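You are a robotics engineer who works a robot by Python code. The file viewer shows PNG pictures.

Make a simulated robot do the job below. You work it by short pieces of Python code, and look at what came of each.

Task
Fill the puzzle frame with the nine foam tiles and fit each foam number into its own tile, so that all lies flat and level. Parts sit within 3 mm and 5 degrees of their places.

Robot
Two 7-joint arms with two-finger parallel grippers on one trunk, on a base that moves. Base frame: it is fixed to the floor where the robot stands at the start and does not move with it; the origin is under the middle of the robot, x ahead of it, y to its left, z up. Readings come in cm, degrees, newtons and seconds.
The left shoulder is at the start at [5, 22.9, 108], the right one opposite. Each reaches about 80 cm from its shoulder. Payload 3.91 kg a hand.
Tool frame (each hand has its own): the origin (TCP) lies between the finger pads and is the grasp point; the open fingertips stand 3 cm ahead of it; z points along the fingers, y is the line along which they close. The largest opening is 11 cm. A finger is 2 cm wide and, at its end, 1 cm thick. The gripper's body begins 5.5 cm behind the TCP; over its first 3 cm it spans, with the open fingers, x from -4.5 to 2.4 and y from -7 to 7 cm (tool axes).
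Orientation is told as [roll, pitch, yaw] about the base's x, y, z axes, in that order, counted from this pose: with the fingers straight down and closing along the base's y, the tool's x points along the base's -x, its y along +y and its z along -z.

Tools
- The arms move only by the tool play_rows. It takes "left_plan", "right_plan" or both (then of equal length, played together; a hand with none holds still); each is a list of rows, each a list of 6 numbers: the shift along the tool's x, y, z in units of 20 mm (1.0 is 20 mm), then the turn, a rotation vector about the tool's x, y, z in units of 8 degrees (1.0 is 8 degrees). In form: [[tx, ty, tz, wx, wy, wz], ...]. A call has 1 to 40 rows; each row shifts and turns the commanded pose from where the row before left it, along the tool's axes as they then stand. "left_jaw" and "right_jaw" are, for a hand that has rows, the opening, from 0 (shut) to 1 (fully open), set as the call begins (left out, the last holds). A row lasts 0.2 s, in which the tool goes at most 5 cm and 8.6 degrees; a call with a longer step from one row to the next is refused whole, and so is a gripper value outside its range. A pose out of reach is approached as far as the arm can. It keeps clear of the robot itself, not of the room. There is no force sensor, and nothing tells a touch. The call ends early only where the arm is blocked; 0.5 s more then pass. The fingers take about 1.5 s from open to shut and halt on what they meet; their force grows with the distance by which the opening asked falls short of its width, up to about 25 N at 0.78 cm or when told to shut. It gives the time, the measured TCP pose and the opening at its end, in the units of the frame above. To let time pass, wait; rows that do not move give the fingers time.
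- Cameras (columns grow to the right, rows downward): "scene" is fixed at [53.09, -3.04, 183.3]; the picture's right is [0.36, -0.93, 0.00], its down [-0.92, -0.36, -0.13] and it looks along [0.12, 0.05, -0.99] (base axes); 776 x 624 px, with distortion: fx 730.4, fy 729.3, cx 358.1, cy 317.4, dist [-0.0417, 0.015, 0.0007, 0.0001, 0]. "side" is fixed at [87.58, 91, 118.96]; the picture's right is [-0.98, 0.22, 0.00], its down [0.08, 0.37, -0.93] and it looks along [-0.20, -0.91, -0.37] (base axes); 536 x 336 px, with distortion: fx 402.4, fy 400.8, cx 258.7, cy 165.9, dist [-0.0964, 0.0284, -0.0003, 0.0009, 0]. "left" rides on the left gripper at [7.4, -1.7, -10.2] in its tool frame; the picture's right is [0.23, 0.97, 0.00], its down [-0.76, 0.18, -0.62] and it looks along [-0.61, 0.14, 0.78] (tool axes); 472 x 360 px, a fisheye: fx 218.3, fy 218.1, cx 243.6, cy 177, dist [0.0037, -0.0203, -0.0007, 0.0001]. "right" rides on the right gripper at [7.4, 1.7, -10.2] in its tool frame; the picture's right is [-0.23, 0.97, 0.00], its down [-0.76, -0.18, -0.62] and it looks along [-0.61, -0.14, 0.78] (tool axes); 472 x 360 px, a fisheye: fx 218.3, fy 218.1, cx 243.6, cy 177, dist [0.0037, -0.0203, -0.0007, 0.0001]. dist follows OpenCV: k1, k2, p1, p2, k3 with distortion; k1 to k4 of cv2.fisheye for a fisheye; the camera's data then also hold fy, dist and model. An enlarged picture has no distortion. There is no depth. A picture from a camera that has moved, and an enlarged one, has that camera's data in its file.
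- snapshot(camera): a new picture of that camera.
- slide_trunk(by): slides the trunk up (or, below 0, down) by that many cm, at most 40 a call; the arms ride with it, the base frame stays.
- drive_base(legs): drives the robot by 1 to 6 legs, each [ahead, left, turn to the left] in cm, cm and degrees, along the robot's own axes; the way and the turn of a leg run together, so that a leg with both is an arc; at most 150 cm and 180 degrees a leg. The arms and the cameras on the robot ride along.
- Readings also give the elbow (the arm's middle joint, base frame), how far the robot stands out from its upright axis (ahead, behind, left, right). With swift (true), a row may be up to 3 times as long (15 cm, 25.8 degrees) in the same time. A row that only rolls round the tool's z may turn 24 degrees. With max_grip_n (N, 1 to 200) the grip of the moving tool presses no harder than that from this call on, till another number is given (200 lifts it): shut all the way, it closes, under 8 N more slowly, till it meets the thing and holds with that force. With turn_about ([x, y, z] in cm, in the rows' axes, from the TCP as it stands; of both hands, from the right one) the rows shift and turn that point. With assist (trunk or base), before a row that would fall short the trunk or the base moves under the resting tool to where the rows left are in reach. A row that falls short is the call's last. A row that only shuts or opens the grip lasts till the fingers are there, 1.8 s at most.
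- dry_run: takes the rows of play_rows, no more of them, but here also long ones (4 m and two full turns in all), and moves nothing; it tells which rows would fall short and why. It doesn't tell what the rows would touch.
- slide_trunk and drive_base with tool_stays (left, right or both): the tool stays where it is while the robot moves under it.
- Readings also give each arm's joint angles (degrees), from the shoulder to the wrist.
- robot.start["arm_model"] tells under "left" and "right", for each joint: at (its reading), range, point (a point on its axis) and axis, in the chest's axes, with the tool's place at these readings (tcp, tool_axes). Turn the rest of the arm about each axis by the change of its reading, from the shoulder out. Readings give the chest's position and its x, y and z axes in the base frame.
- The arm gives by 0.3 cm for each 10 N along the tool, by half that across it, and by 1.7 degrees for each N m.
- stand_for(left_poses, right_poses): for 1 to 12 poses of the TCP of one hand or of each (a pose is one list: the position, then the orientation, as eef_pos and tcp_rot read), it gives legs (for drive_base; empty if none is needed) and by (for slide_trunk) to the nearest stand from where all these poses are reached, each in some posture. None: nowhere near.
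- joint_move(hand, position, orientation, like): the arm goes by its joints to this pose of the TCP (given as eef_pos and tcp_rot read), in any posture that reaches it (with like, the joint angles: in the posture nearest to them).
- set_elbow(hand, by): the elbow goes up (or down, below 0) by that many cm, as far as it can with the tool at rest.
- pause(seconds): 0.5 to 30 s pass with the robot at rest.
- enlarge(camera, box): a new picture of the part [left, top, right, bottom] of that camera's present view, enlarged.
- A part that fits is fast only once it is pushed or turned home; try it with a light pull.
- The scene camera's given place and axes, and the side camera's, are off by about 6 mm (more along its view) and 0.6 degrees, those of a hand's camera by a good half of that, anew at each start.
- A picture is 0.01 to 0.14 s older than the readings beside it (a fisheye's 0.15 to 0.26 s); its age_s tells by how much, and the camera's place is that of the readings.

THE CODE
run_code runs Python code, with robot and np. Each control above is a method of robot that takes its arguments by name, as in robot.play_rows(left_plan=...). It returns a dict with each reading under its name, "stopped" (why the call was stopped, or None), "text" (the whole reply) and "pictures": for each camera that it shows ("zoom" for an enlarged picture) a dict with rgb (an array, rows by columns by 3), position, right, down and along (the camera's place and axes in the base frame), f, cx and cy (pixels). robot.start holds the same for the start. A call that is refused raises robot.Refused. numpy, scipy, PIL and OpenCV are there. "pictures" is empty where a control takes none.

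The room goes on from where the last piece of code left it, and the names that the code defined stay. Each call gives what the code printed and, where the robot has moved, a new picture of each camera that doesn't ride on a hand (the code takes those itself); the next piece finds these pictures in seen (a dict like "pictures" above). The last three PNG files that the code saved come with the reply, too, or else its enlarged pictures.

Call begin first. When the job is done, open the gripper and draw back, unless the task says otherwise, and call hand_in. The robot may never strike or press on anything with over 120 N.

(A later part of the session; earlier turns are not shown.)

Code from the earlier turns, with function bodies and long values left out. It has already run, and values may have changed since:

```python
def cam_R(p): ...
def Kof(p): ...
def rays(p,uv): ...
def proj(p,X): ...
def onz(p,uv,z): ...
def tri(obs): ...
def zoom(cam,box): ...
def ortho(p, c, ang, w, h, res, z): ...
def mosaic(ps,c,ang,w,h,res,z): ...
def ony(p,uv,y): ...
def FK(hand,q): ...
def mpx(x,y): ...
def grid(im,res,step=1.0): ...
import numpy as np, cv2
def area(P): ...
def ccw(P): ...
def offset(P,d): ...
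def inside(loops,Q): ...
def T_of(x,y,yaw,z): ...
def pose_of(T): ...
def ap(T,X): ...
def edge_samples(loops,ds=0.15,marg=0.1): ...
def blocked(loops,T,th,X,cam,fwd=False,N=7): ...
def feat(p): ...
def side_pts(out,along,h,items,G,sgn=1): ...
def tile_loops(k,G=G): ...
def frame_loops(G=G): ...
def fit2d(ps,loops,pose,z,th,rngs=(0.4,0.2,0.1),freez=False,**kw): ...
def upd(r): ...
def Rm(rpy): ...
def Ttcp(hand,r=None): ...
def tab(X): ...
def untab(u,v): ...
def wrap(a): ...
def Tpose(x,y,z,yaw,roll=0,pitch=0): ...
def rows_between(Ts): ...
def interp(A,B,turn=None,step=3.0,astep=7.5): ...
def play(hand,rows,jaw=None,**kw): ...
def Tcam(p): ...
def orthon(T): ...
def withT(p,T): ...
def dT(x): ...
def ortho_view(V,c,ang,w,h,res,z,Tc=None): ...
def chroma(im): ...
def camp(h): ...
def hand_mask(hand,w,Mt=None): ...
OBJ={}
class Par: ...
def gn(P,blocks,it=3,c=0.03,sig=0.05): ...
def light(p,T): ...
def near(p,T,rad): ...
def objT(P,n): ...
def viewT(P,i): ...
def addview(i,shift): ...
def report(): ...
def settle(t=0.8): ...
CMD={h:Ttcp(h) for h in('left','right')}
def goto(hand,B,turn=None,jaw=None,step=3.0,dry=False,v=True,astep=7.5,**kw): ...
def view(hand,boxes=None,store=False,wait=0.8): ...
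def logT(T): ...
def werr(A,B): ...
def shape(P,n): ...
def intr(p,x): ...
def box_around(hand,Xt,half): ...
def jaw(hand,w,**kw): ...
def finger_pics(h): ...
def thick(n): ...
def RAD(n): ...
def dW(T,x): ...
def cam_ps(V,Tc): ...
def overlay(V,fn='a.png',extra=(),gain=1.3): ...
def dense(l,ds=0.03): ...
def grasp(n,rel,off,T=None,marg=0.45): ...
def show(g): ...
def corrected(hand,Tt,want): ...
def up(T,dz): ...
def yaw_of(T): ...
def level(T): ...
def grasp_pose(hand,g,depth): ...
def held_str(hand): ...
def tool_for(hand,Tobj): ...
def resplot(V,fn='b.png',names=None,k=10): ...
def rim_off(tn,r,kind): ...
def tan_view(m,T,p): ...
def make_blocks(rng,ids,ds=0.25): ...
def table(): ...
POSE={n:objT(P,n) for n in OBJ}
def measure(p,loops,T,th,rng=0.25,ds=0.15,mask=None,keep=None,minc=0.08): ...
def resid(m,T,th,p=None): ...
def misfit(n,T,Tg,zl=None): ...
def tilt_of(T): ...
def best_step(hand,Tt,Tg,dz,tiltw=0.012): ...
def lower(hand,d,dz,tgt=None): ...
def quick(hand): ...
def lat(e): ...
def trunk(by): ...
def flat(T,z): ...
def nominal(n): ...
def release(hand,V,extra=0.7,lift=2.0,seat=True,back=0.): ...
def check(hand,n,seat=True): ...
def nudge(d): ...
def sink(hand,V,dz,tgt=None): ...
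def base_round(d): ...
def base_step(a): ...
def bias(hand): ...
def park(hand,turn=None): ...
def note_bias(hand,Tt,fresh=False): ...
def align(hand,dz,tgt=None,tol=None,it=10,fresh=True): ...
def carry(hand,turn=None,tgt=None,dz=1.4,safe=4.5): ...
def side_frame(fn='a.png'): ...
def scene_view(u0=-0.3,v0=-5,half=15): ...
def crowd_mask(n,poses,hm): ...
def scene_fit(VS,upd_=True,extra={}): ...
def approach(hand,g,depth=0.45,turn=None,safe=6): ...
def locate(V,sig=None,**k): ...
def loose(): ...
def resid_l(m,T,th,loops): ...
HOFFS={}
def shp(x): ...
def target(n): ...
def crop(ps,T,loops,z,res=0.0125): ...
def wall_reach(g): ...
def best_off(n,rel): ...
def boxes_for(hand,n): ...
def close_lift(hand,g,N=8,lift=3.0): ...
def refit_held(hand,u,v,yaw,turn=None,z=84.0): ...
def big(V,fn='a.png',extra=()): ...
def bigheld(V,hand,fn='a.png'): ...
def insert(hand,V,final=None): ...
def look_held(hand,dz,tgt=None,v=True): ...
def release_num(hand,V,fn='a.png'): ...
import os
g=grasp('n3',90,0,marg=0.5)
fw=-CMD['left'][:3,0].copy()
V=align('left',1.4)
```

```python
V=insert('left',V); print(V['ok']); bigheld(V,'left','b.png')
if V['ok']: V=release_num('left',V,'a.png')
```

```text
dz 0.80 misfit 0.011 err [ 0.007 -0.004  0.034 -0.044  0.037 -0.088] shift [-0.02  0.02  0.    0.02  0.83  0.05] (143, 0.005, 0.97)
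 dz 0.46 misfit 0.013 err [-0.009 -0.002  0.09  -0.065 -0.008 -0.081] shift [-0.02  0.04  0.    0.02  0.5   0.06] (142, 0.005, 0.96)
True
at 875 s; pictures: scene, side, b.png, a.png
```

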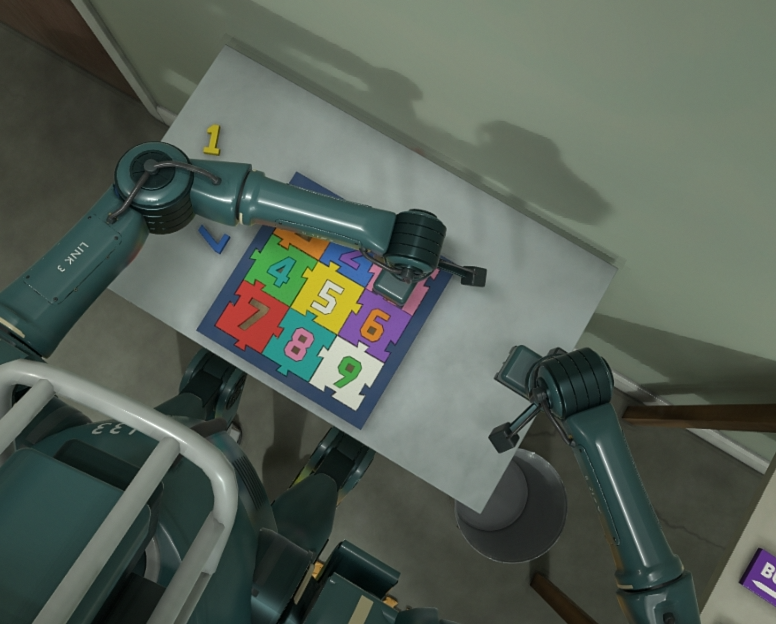

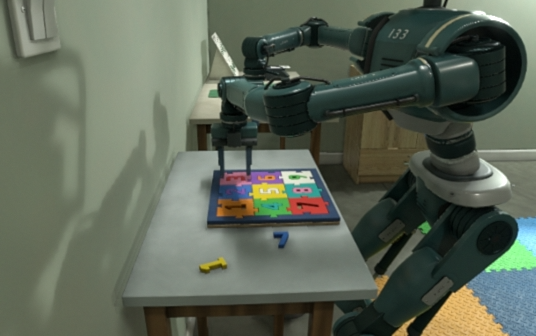

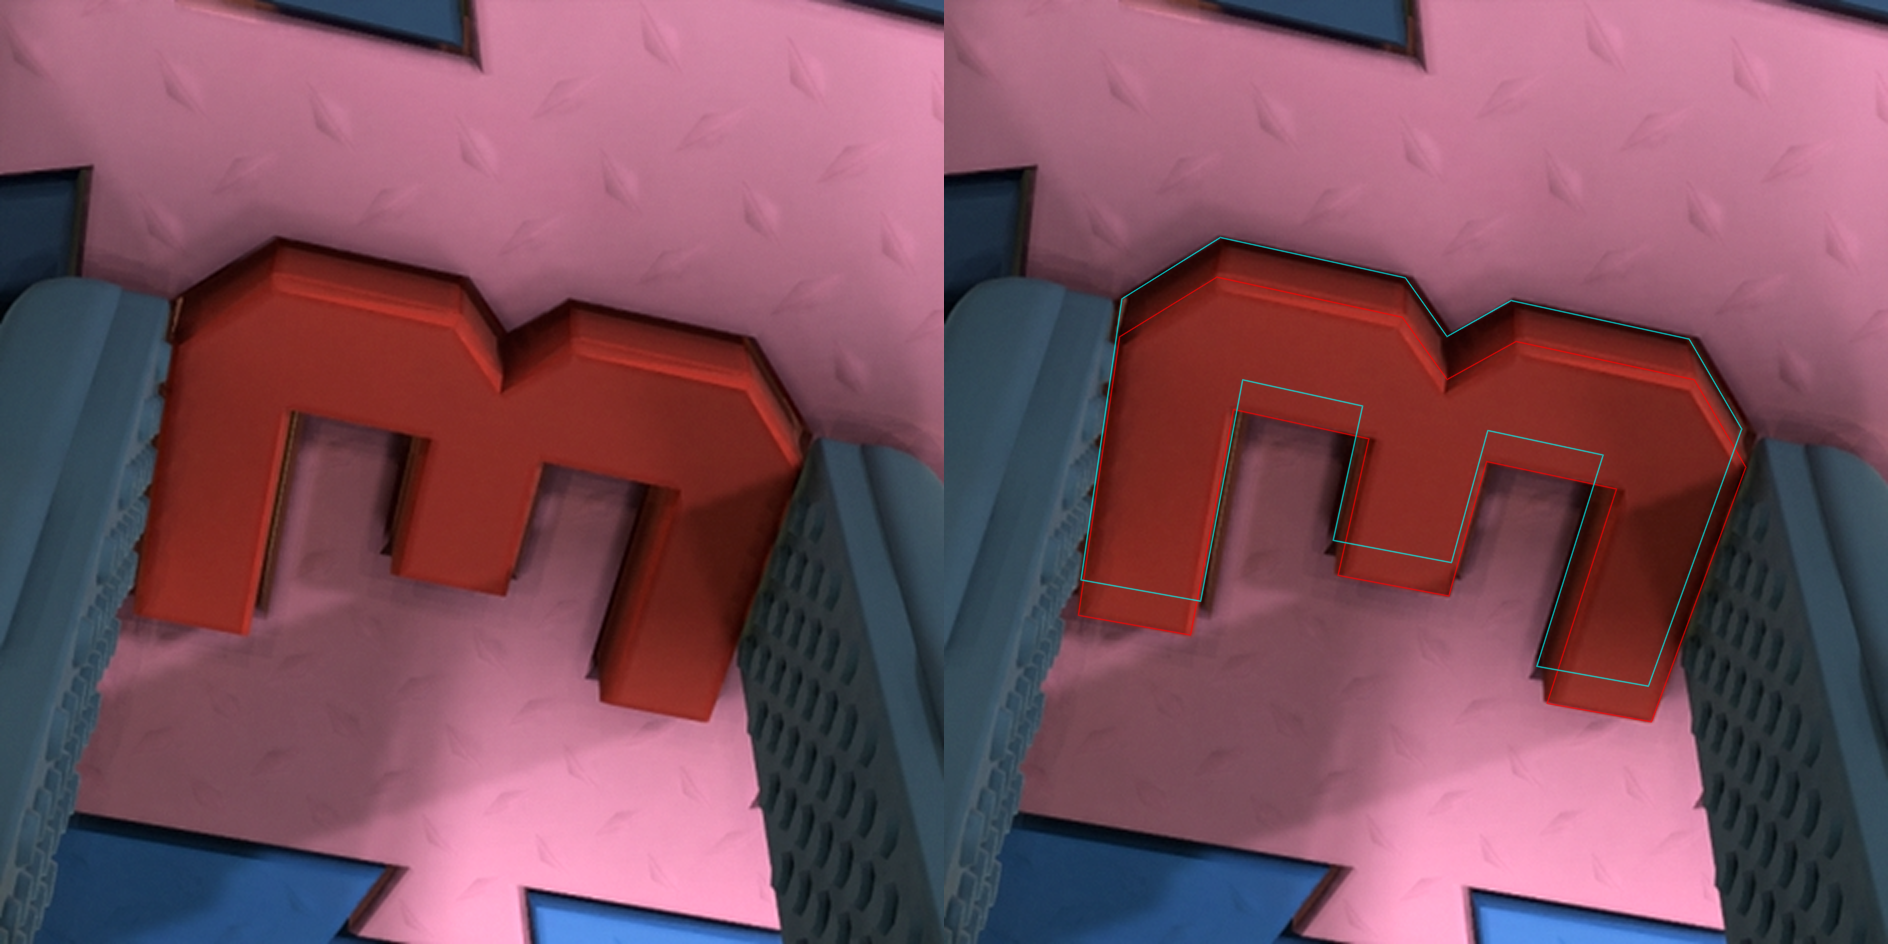

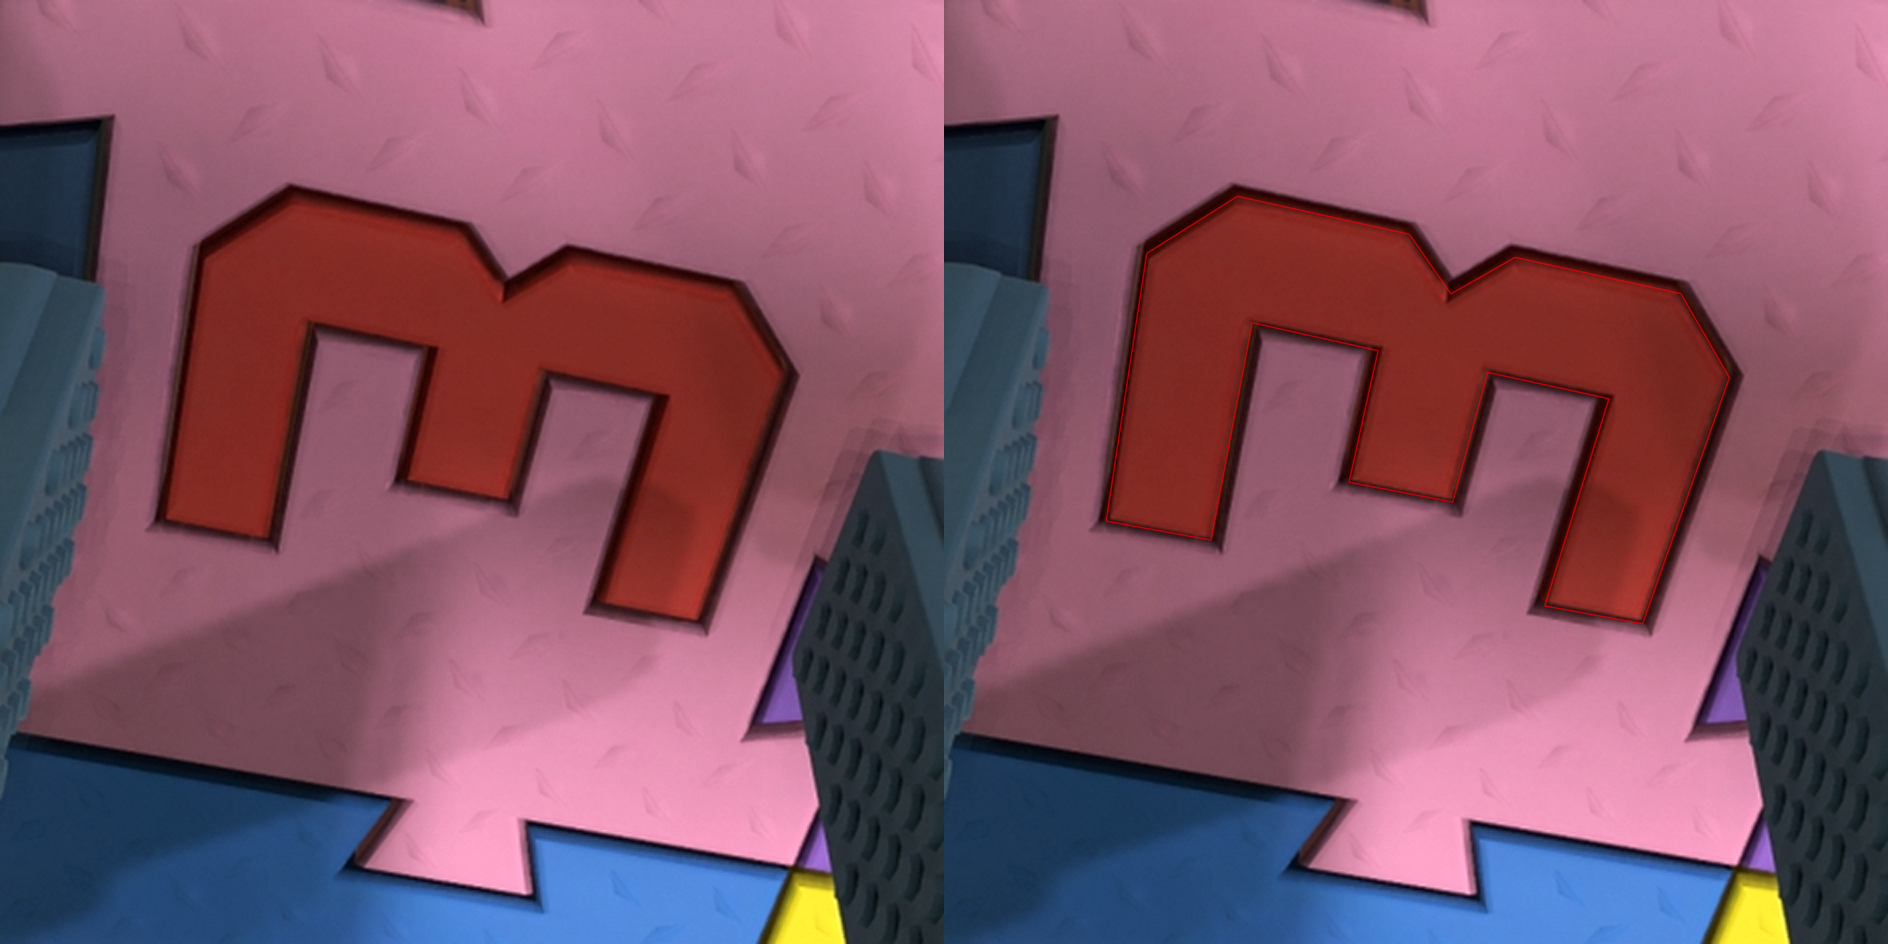

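```python
goto('left',up(CMD['left'],6),v=False)
for off in (-0.3,-0.15,0,0.15,0.3): show(grasp('n1',90,off,marg=0.5))
g=grasp('n1',90,0,marg=0.5); print(wall_reach(g))
V=approach('left',g)
big(V,'a.png',[('n1',POSE['n1'],(255,0,0),-0.05)]); print(V['q'])
```

```text
n1 rel 90 w 4.59 overlap [-0.19  0.71] safe 0.0 room {} hand yaw 102.1 at [-27.479   6.728]
n1 rel 90 w 4.59 overlap [-0.34  0.56] safe 0.0 room {} hand yaw 102.1 at [-27.618   6.672]
n1 rel 90 w 4.59 overlap [-0.49  0.41] safe 0.0 room {} hand yaw 102.1 at [-27.757   6.616]
n1 rel 90 w 4.59 overlap [-0.64  0.26] safe 0.0 room {} hand yaw 102.1 at [-27.897   6.56 ]
n1 rel 90 w 4.59 overlap [-0.79  0.11] safe 0.0 room {} hand yaw 102.1 at [-28.036   6.504]
13.125846768200452
left [82.92, 32.5, 85.74] [0.9, -0.1, 102.3] w 5.58 err [0.07 0.23 0.24] q [78.0, 51.1, -82.5, 91.9, -96.8, 88.9, -28.1]
 hover err [ 0.02  0.05 -0.2   0.    0.43  0.17] w 5.58 (337, 0.008, 0.99)
 grip err [-0.03 -0.04  0.08  0.15  0.46  0.2 ] (291, 0.006, 1.0)
 grip err [ 0.03  0.02  0.07 -0.13 -0.19 -0.27] (291, 0.005, 1.0)
[72.0, 50.0, -84.7, 90.4, -101.7, 81.4, -28.2]
at 884 s; pictures: scene, side, a.png
```

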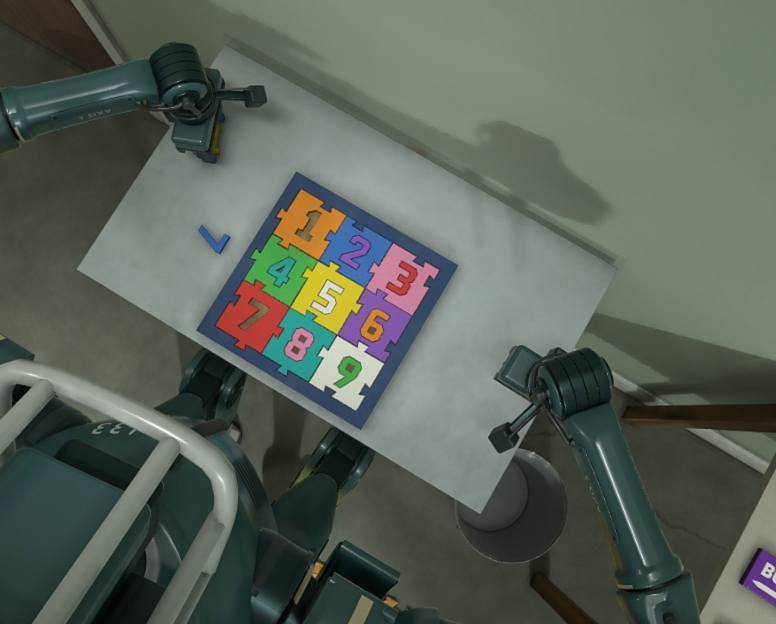

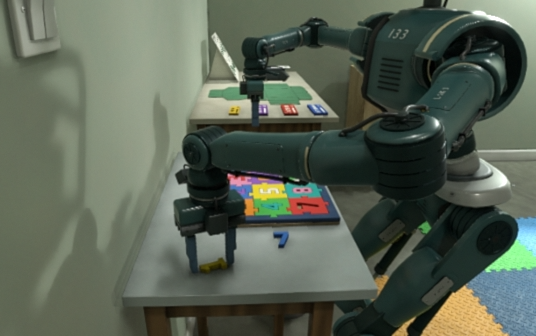

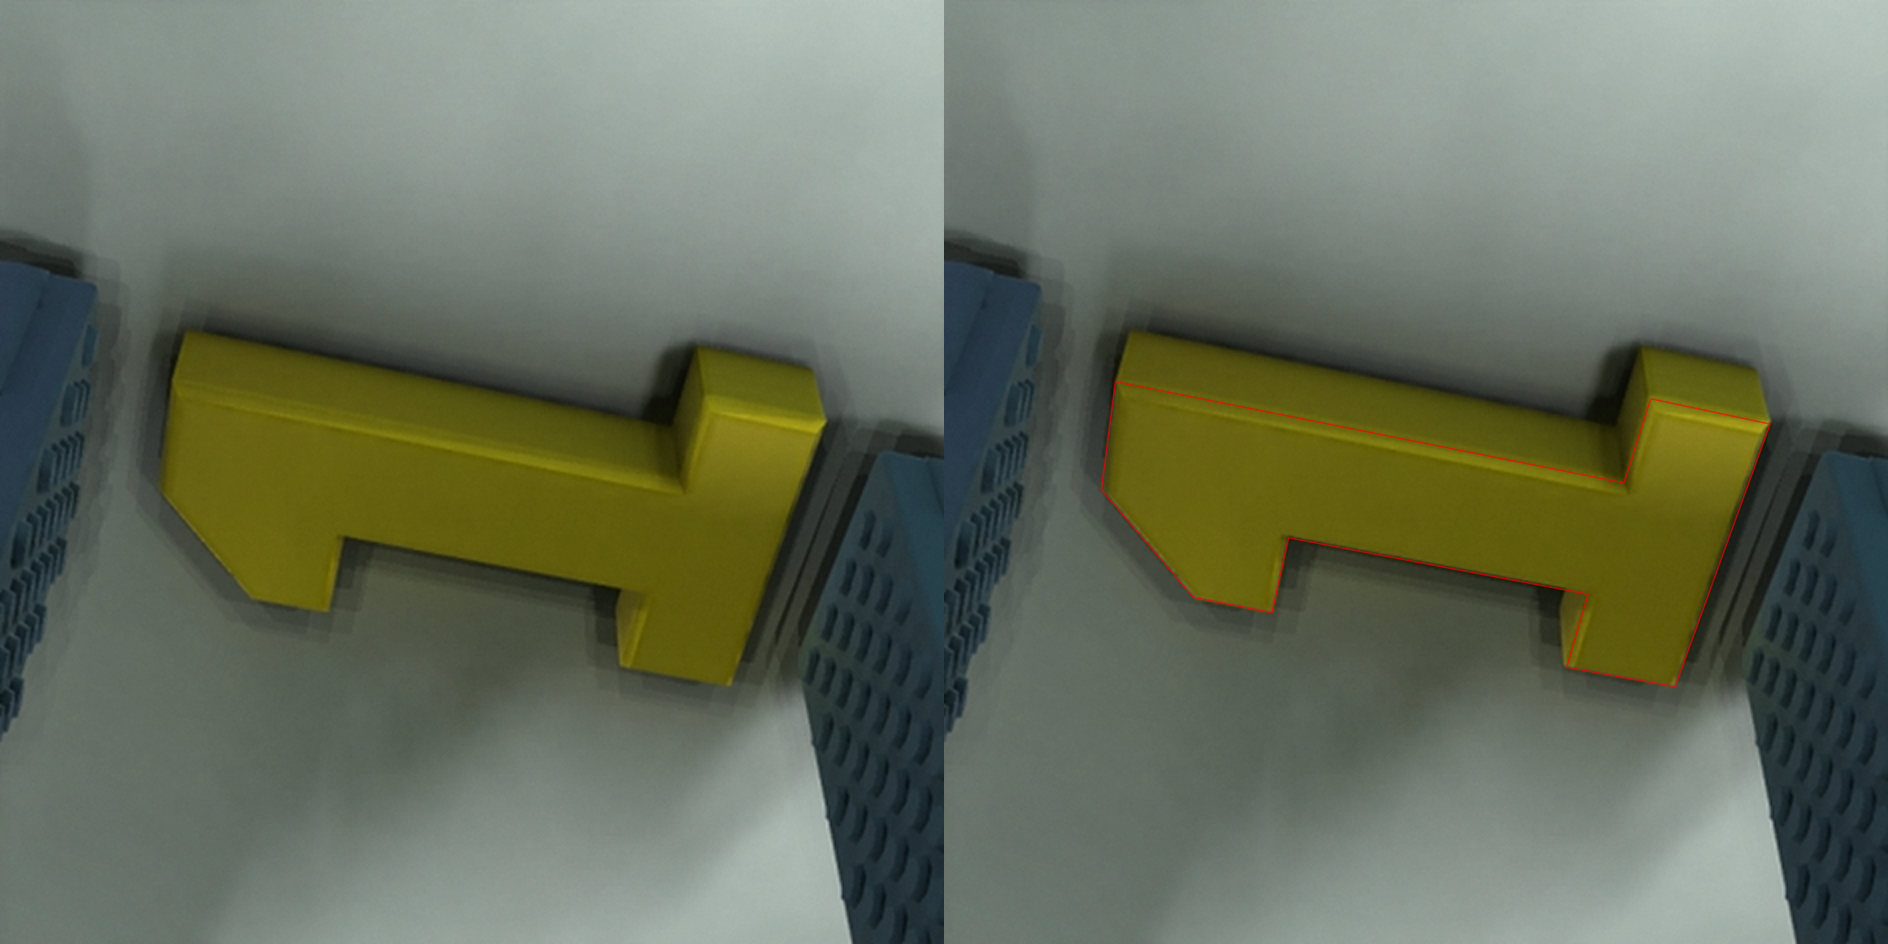

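```python
V=close_lift('left',g,lift=4); os.remove('c.png')
V=carry('left',dz=1.4); bigheld(V,'left'); print(V['m'],V['e'].round(3))
```

```text
closed 4.58 4.58 expected 4.59
  n1 in hand at [-0.015 -0.012  2.427] tilt [ 0.15 -0.13] (203, 0.007, 1.0) vs plan [ 0.01 -0.02  0.01]
  after lift shift [ 0.    0.01  0.02  0.04 -0.63  0.06] w 4.58 (203, 0.005, 1.0)
left [75.62, 13.44, 85.32] [0.5, -0.1, 80.0] w 4.58 err [0.18 0.07 0.47] q [79.2, 27.1, -85.7, 96.9, -99.2, 90.8, -21.3]
 cam [-0.01  0.06 -0.1   0.02  0.01 -0.05] {'t1': (82, 0.008, 0.98), 't7': (44, 0.006, 1.0), 'f': (263, 0.006, 1.0), 'n1': (203, 0.007, 1.0)}
 dz 1.40 misfit 0.007 err [-0.001  0.     0.326  0.131  0.052  0.105] shift [ 0.   -0.   -0.    0.    0.85 -0.19] (203, 0.007, 1.0)
0.0071778101475246546 [-0.001  0.     0.326  0.131  0.052  0.105]
at 894 s; pictures: scene, side, a.png
```

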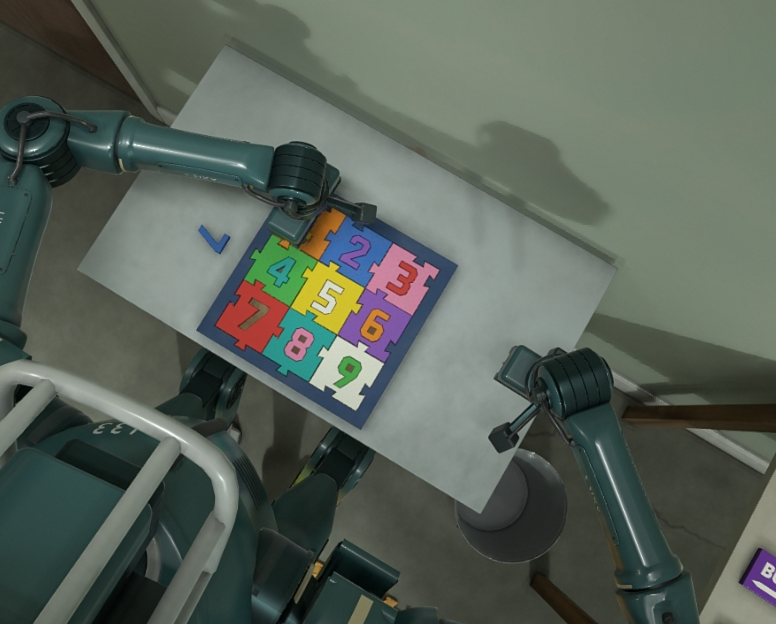

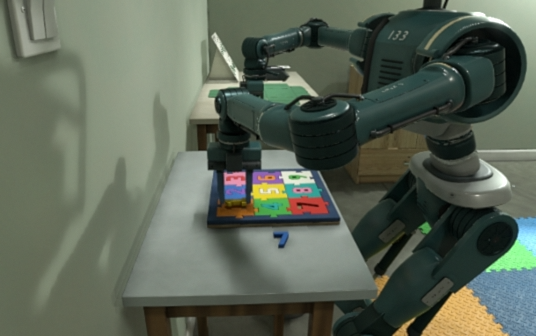

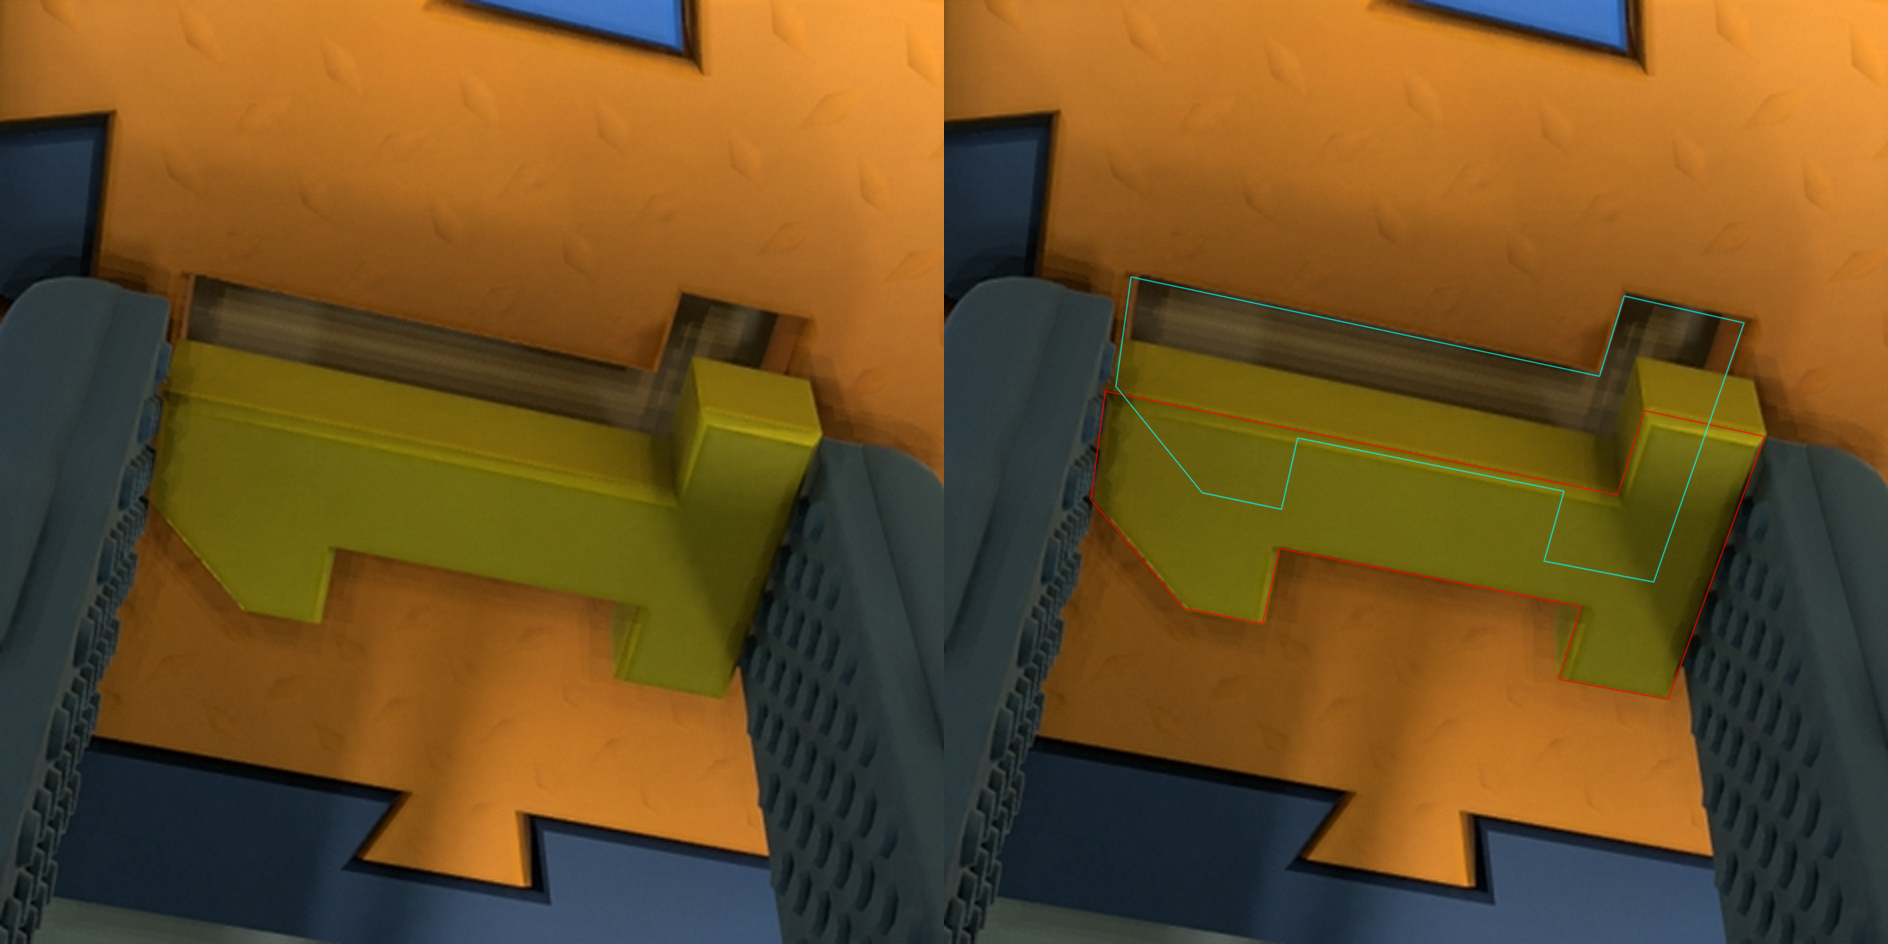

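```python
V=sink('left',V,1.3); by0=V['by']; V['dz']=1.3+V['e'][2]; bigheld(V,'left'); print(V['m'],V['e'].round(3),by0)
```

```text
dz 1.30 misfit 0.008 err [-0.004 -0.004 -0.011  0.118  0.021  0.092] shift [ 0.    0.01 -0.    0.   -0.76 -0.12] (75, 0.003, 1.0)
0.008492636584114312 [-0.004 -0.004 -0.011  0.118  0.021  0.092] -0.4261430551913661
at 895 s; pictures: scene, side, a.png
```

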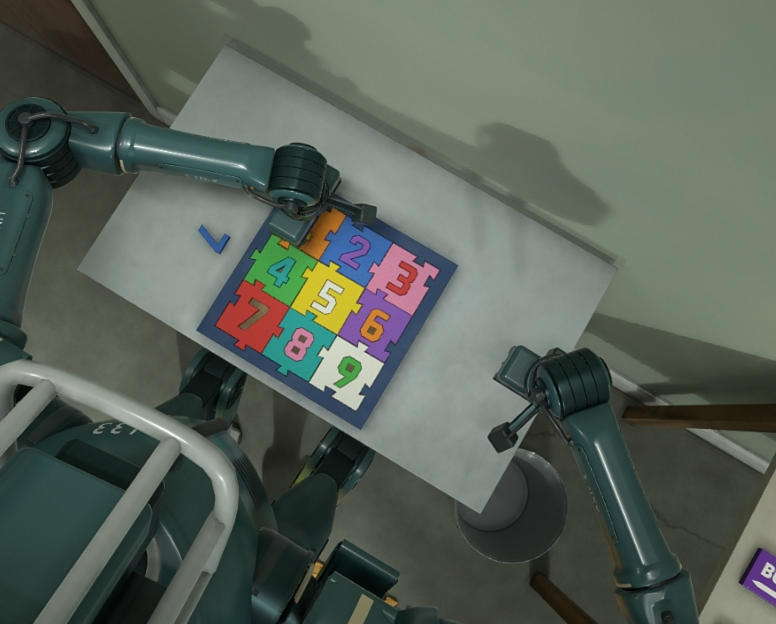

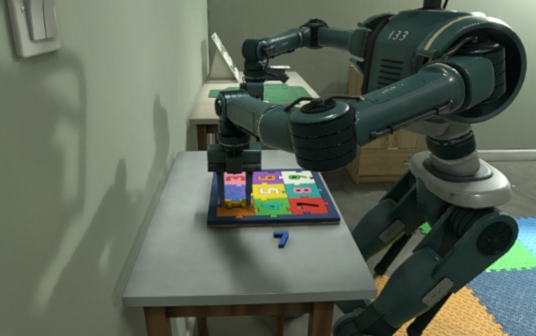

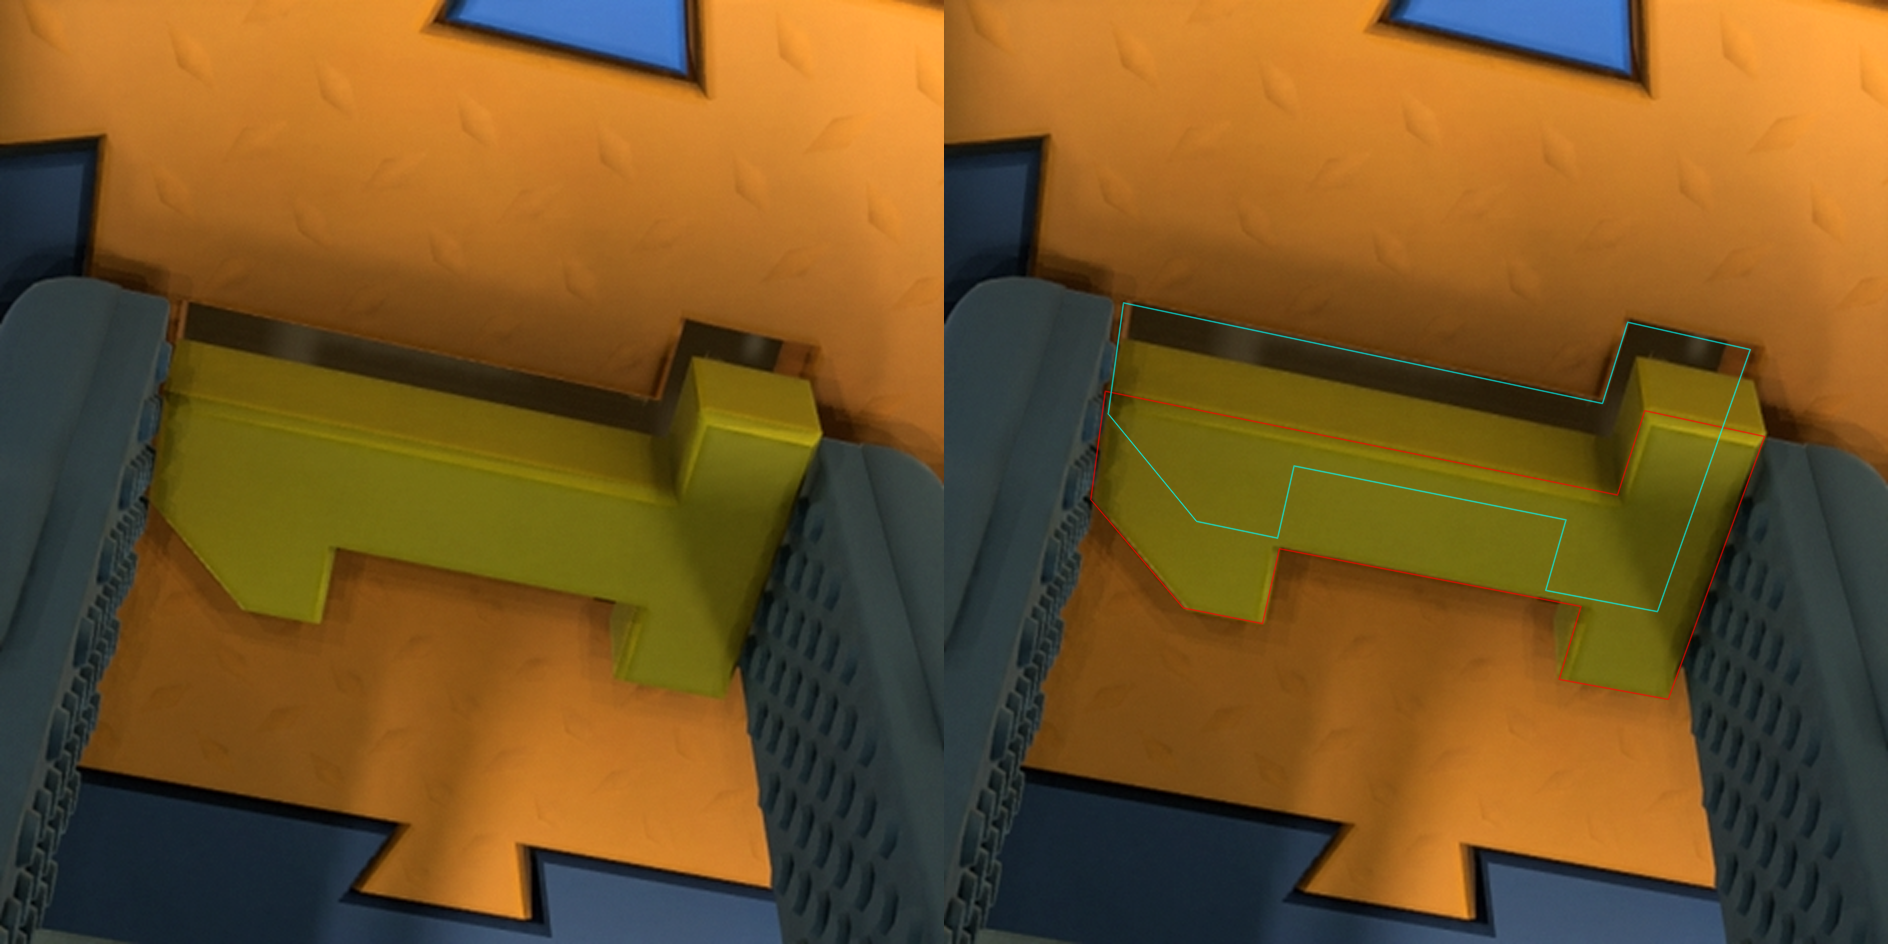

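```python
V=insert('left',V); print(V['ok']); V['back']-=by0
if V['ok']: V=release_num('left',V,'a.png')
else: bigheld(V,'left','b.png')
```

```text
dz 0.80 misfit 0.038 err [ 0.007  0.03  -0.031  0.13   0.069  0.13 ] shift [-0.    0.01 -0.    0.   -0.7  -0.07] (75, 0.003, 1.0)
 dz 0.62 misfit 0.018 err [-0.013  0.009 -0.017  0.067 -0.031  0.064] shift [-0.    0.01 -0.    0.   -0.79 -0.04] (75, 0.003, 1.0)
True
at 901 s; pictures: scene, side, a.png
```

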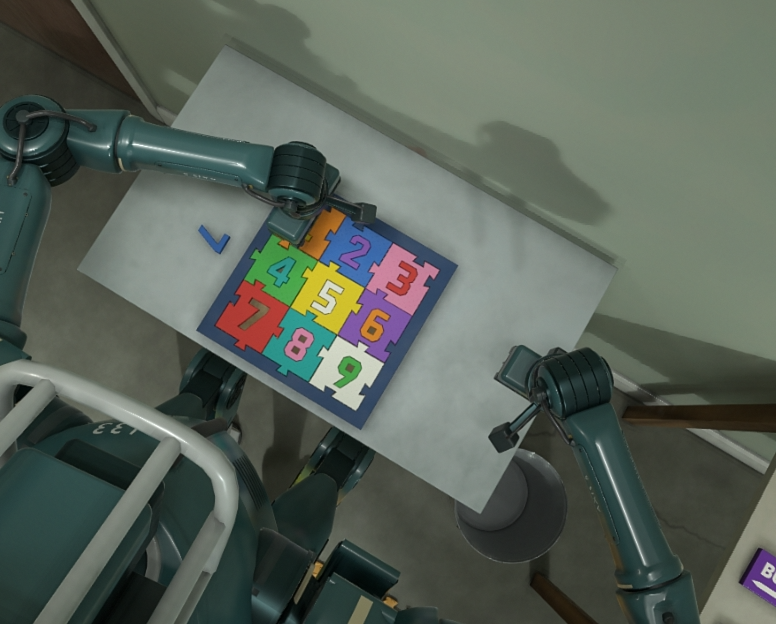

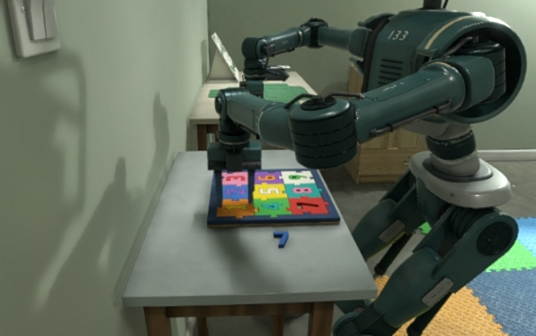

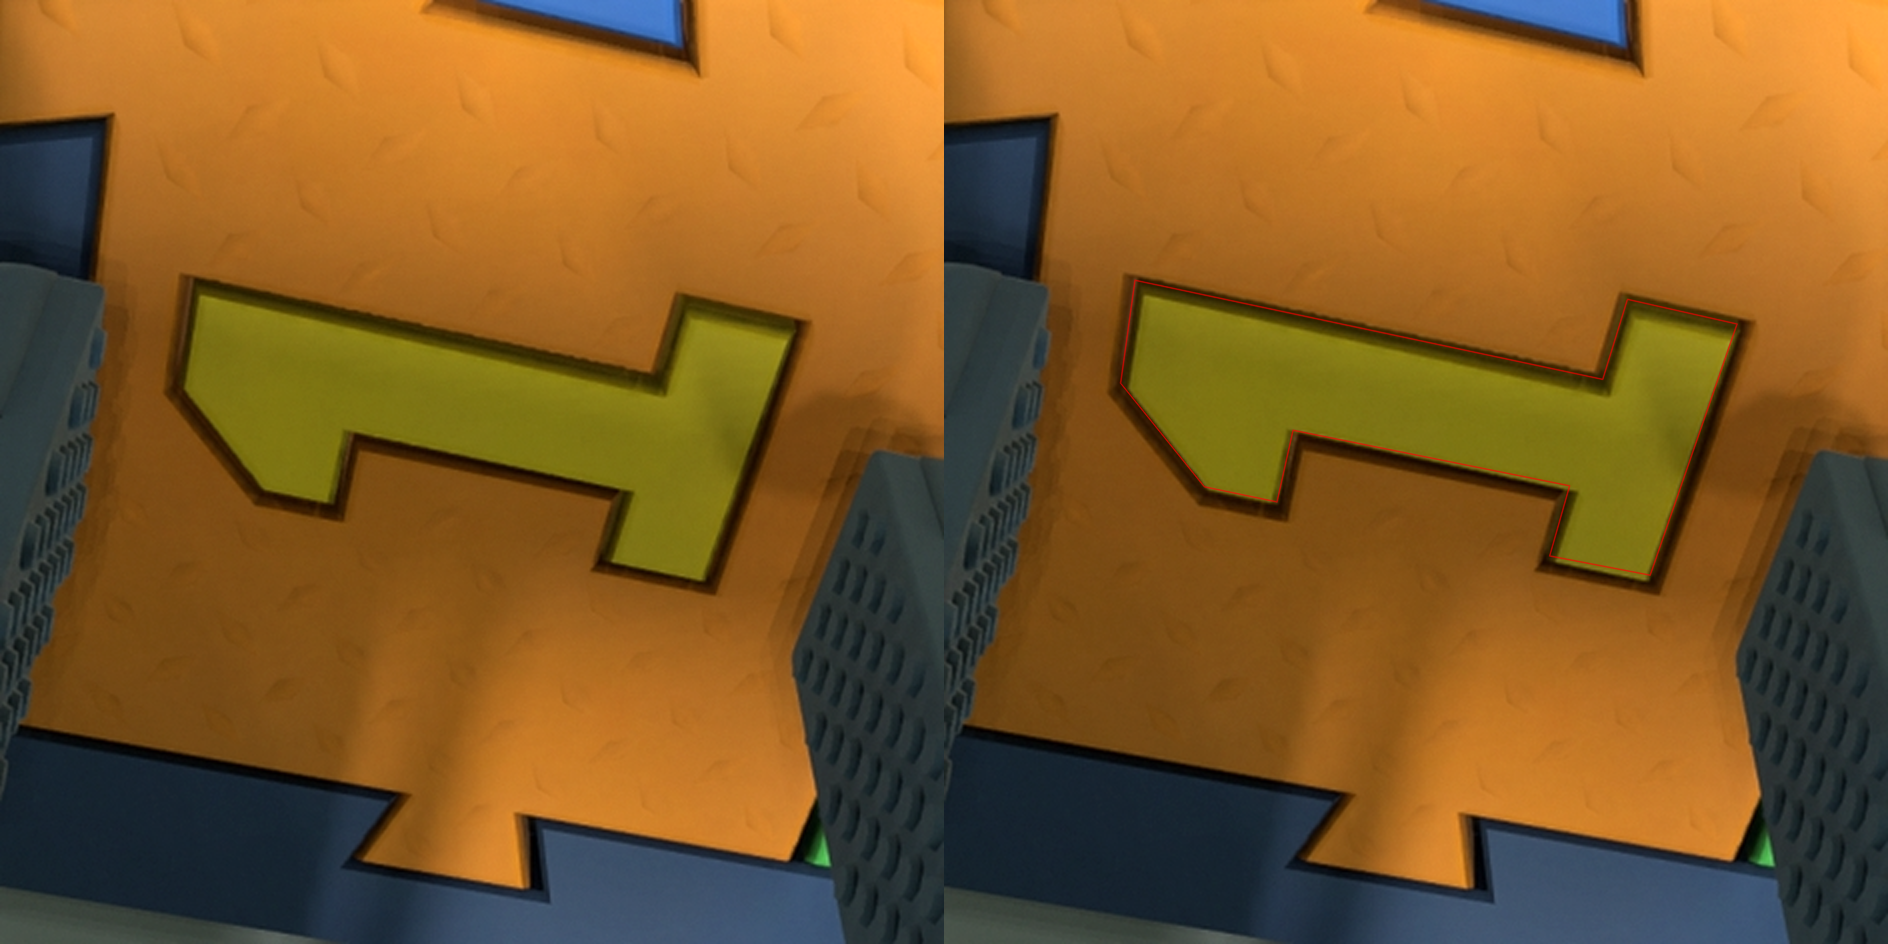

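```python
goto('left',up(CMD['left'],6),v=False)
for off in (0.1,0.3,0.5,0.7): show(grasp('n7',90,off,marg=0.5))
g=grasp('n7',90,0.5,marg=0.5)
V=approach('left',g,turn=-90)
big(V,'a.png',[('n7',POSE['n7'],(255,0,0),-0.05)]); print(V['q'])
im=np.full((600,500,3),255,np.uint8);k=7
l2=ap(dT(np.r_[HOFFS[k][:2],0,0,0,HOFFS[k][2]]),np.c_[OBJ['n7']['loops'][0],np.zeros(len(OBJ['n7']['loops'][0]))])[:,:2]
print(np.round(OBJ['t7']['loops'][-1],3)); print(l2.round(3))
```

```text
n7 rel 90 w 4.60 overlap [-0.25  0.49] safe 0.0 room {} hand yaw -9.5 at [-19.804  -6.428]
n7 rel 90 w 4.59 overlap [-0.45  0.5 ] safe 0.0 room {} hand yaw -9.5 at [-19.805  -6.228]
n7 rel 90 w 4.59 overlap [-0.65  0.43] safe 0.0 room {} hand yaw -9.5 at [-19.806  -6.028]
n7 rel 90 w 4.59 overlap [-0.85  0.23] safe 0.0 room {} hand yaw -9.5 at [-19.807  -5.828]
left [69.3, 26.8, 85.93] [0.0, 0.6, -9.6] w 5.57 err [0.24 0.27 0.43] q [81.3, 54.8, -89.1, 123.2, -97.1, 87.8, -111.7]
 hover err [ 0.03  0.17 -0.02 -0.25 -0.08  0.12] w 5.57 (393, 0.007, 1.0)
 grip err [ 0.04 -0.02  0.09 -0.23  0.02  0.04] (361, 0.007, 1.0)
[74.0, 53.2, -93.2, 120.9, -106.6, 81.2, -110.9]
[[-1.551  2.35 ]
 [ 1.545  2.349]
 [ 1.553  1.403]
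 [ 0.142 -2.338]
 [-1.064 -2.341]
 [ 0.33   1.354]
 [-1.544  1.357]]
[[-1.488  1.414]
 [ 0.412  1.41 ]
 [-0.982 -2.284]
 [ 0.103 -2.282]
 [ 1.496  1.413]
 [ 1.49   2.293]
 [-1.495  2.294]]
at 909 s; pictures: scene, side, a.png
```

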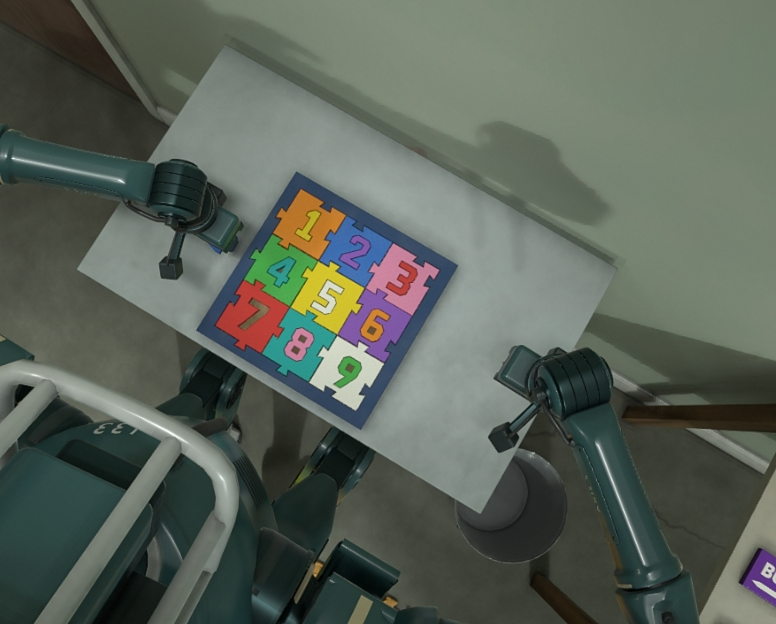

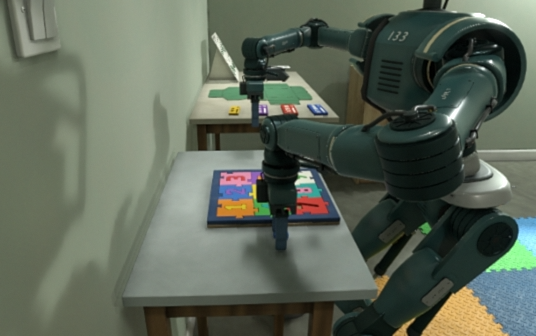

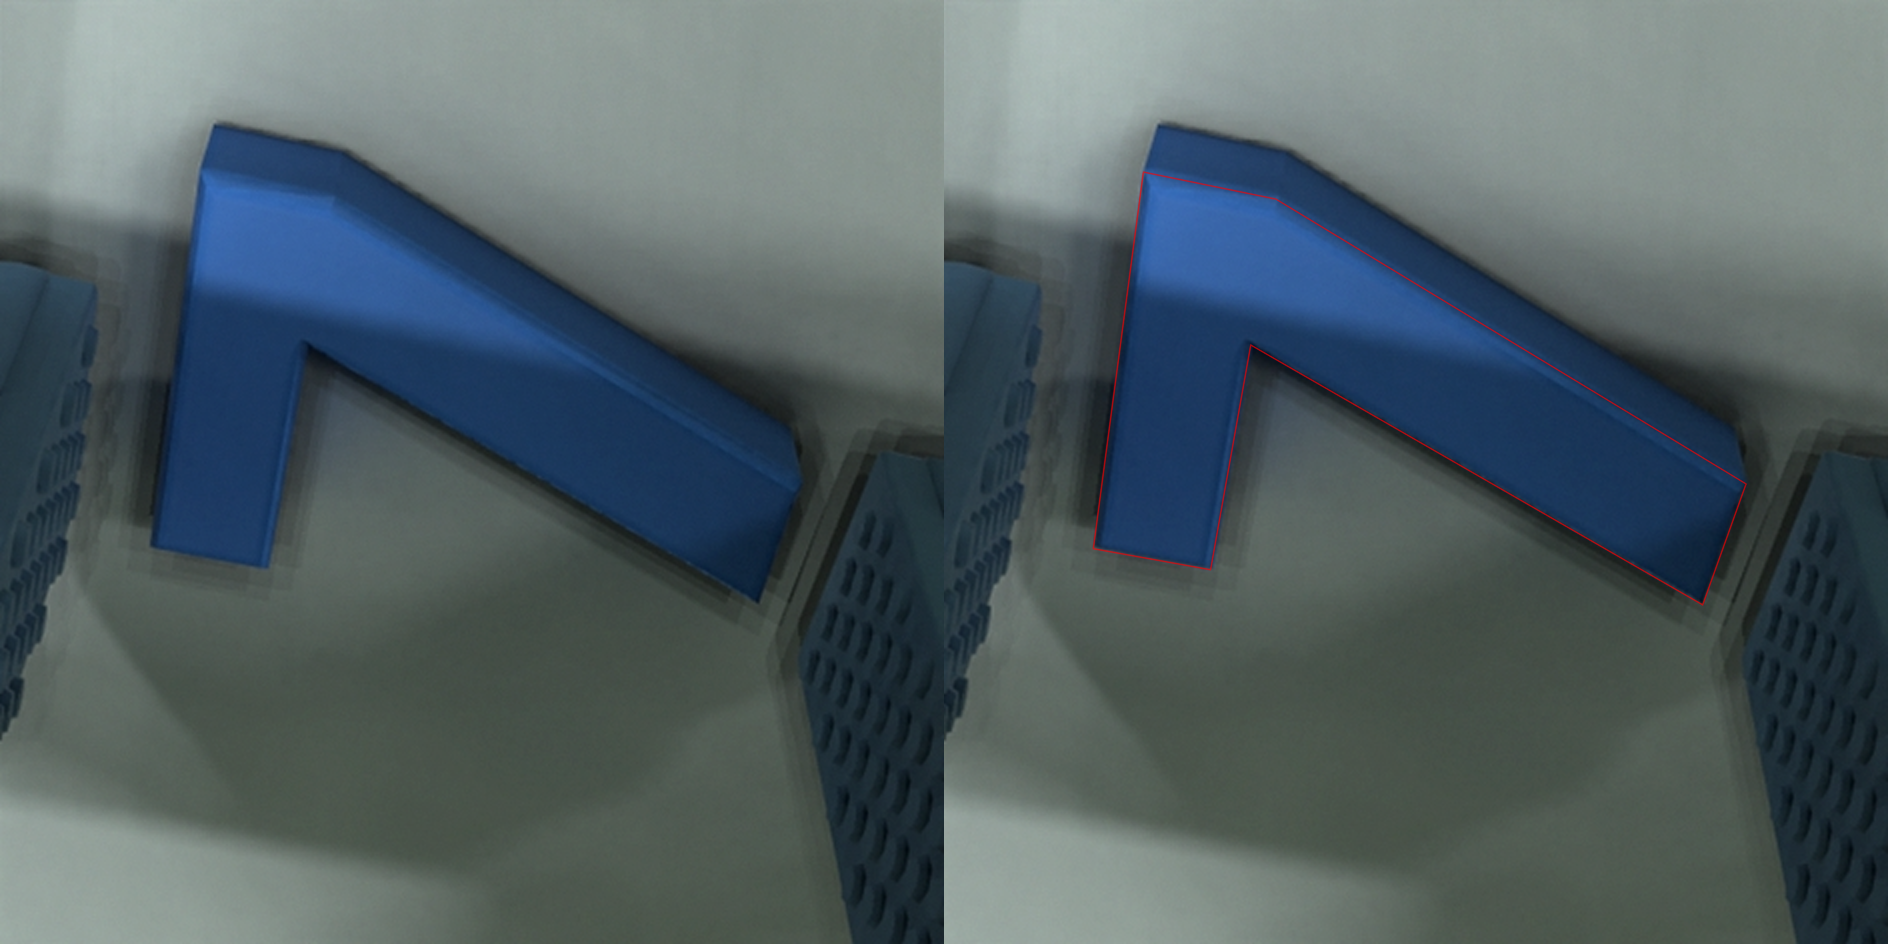

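```python
VS=scene_view(); L=locate(VS,{'t7':[.08,.08,.003,.02,.02,0.7],'f':[.05,.05,.002,.01,.01,.2]},upd_=False,rngs=(0.2,0.1),v=False)
D=POSE['f']@np.linalg.inv(L['poses']['f']); print('t7 seen vs kept',werr(D@L['poses']['t7'],POSE['t7']).round(3),L['q'].get('t7'))
V=close_lift('left',g,lift=4); os.remove('c.png')
V=carry('left',turn=90,dz=1.4); bigheld(V,'left'); print(V['m'],V['e'].round(3))
```

```text
t7 seen vs kept [-0.009 -0.001 -0.001 -0.003  0.004  0.034] (83, 0.007, 1.0)
 closed 4.56 4.56 expected 4.59
  n7 in hand at [ 0.565 -0.004  2.434] tilt [-0.14 -0.19] (271, 0.007, 1.0) vs plan [-0.06 -0.01  0.63]
  after lift shift [-0.   -0.    0.02 -0.24  0.04 -0.11] w 4.56 (262, 0.002, 1.0)
left [60.0, 16.89, 85.43] [0.6, 0.2, 80.1] w 4.56 err [0.24 0.11 0.57] q [75.6, 34.2, -86.8, 131.5, -101.6, 94.0, 6.1]
 cam [ 0.03  0.05 -0.03  0.02 -0.02  0.03] {'t7': (83, 0.003, 1.0), 'f': (280, 0.004, 1.0), 'n7': (270, 0.009, 0.91)}
 dz 1.40 misfit 0.201 err [ 0.156 -0.126  0.34   0.204 -0.124  0.046] SLIP? [-0.02  0.03 -0.01 -0.07  4.46  0.44] (270, 0.009, 0.91)
   arm [-0.2  0.  -0.3  0.   0.   0. ]
 dz 1.40 misfit 0.192 err [ 0.025 -0.194  0.094  0.267 -0.176 -0.017] SLIP? [-0.02  0.03 -0.01 -0.08  4.73  0.56] (270, 0.01, 0.91)
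   arm [-0.   0.1 -0.1  0.   0.   0. ]
 dz 1.40 misfit 0.071 err [-0.016 -0.073  0.072  0.22  -0.148  0.011] SLIP? [-0.02  0.03 -0.01 -0.08  4.77  0.58] (270, 0.01, 0.91)
   arm [-0.   0.2 -0.1  0.   0.   0. ]
 dz 1.40 misfit 0.246 err [-0.2    0.138 -0.032  0.256 -0.112  0.044] SLIP? [-0.02  0.02 -0.01 -0.09  4.74  0.61] (267, 0.011, 0.93)
   arm [ 0.3 -0.3  0.   0.   0.   0. ]
 dz 1.40 misfit 0.131 err [ 0.127  0.012 -0.057  0.205 -0.138  0.027] shift [-0.03  0.02 -0.   -0.04  1.57  0.05] (143, 0.006, 0.92)
   arm [-0.1 -0.1  0.1  0.   0.   0. ]
 dz 1.40 misfit 0.032 err [ 0.025 -0.019 -0.067  0.227 -0.12   0.029] SLIP? [-0.03  0.03 -0.01 -0.07  4.3   0.71] (231, 0.01, 0.89)
   arm [-0.2 -0.1  0.1  0.   0.   0. ]
 dz 1.40 misfit 0.250 err [-0.105 -0.227  0.08   0.138 -0.092  0.048] SLIP? [-0.02  0.02 -0.01 -0.09  5.14  0.67] (270, 0.011, 0.91)
   arm [ 0.2  0.4 -0.1  0.   0.   0. ]
 dz 1.40 misfit 0.196 err [-0.083  0.172 -0.022  0.222 -0.111  0.054] SLIP? [-0.03  0.02 -0.01 -0.09  4.93  0.67] (270, 0.01, 0.91)
   arm [ 0.  -0.2  0.   0.   0.   0. ]
 dz 1.40 misfit 0.026 err [-0.021  0.013 -0.05   0.182 -0.135  0.028] SLIP? [-0.02  0.03 -0.01 -0.07  3.86  0.62] (231, 0.011, 0.89)
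0.02601701001910919 [-0.021  0.013 -0.05   0.182 -0.135  0.028]
at 931 s; pictures: scene, side, a.png
```

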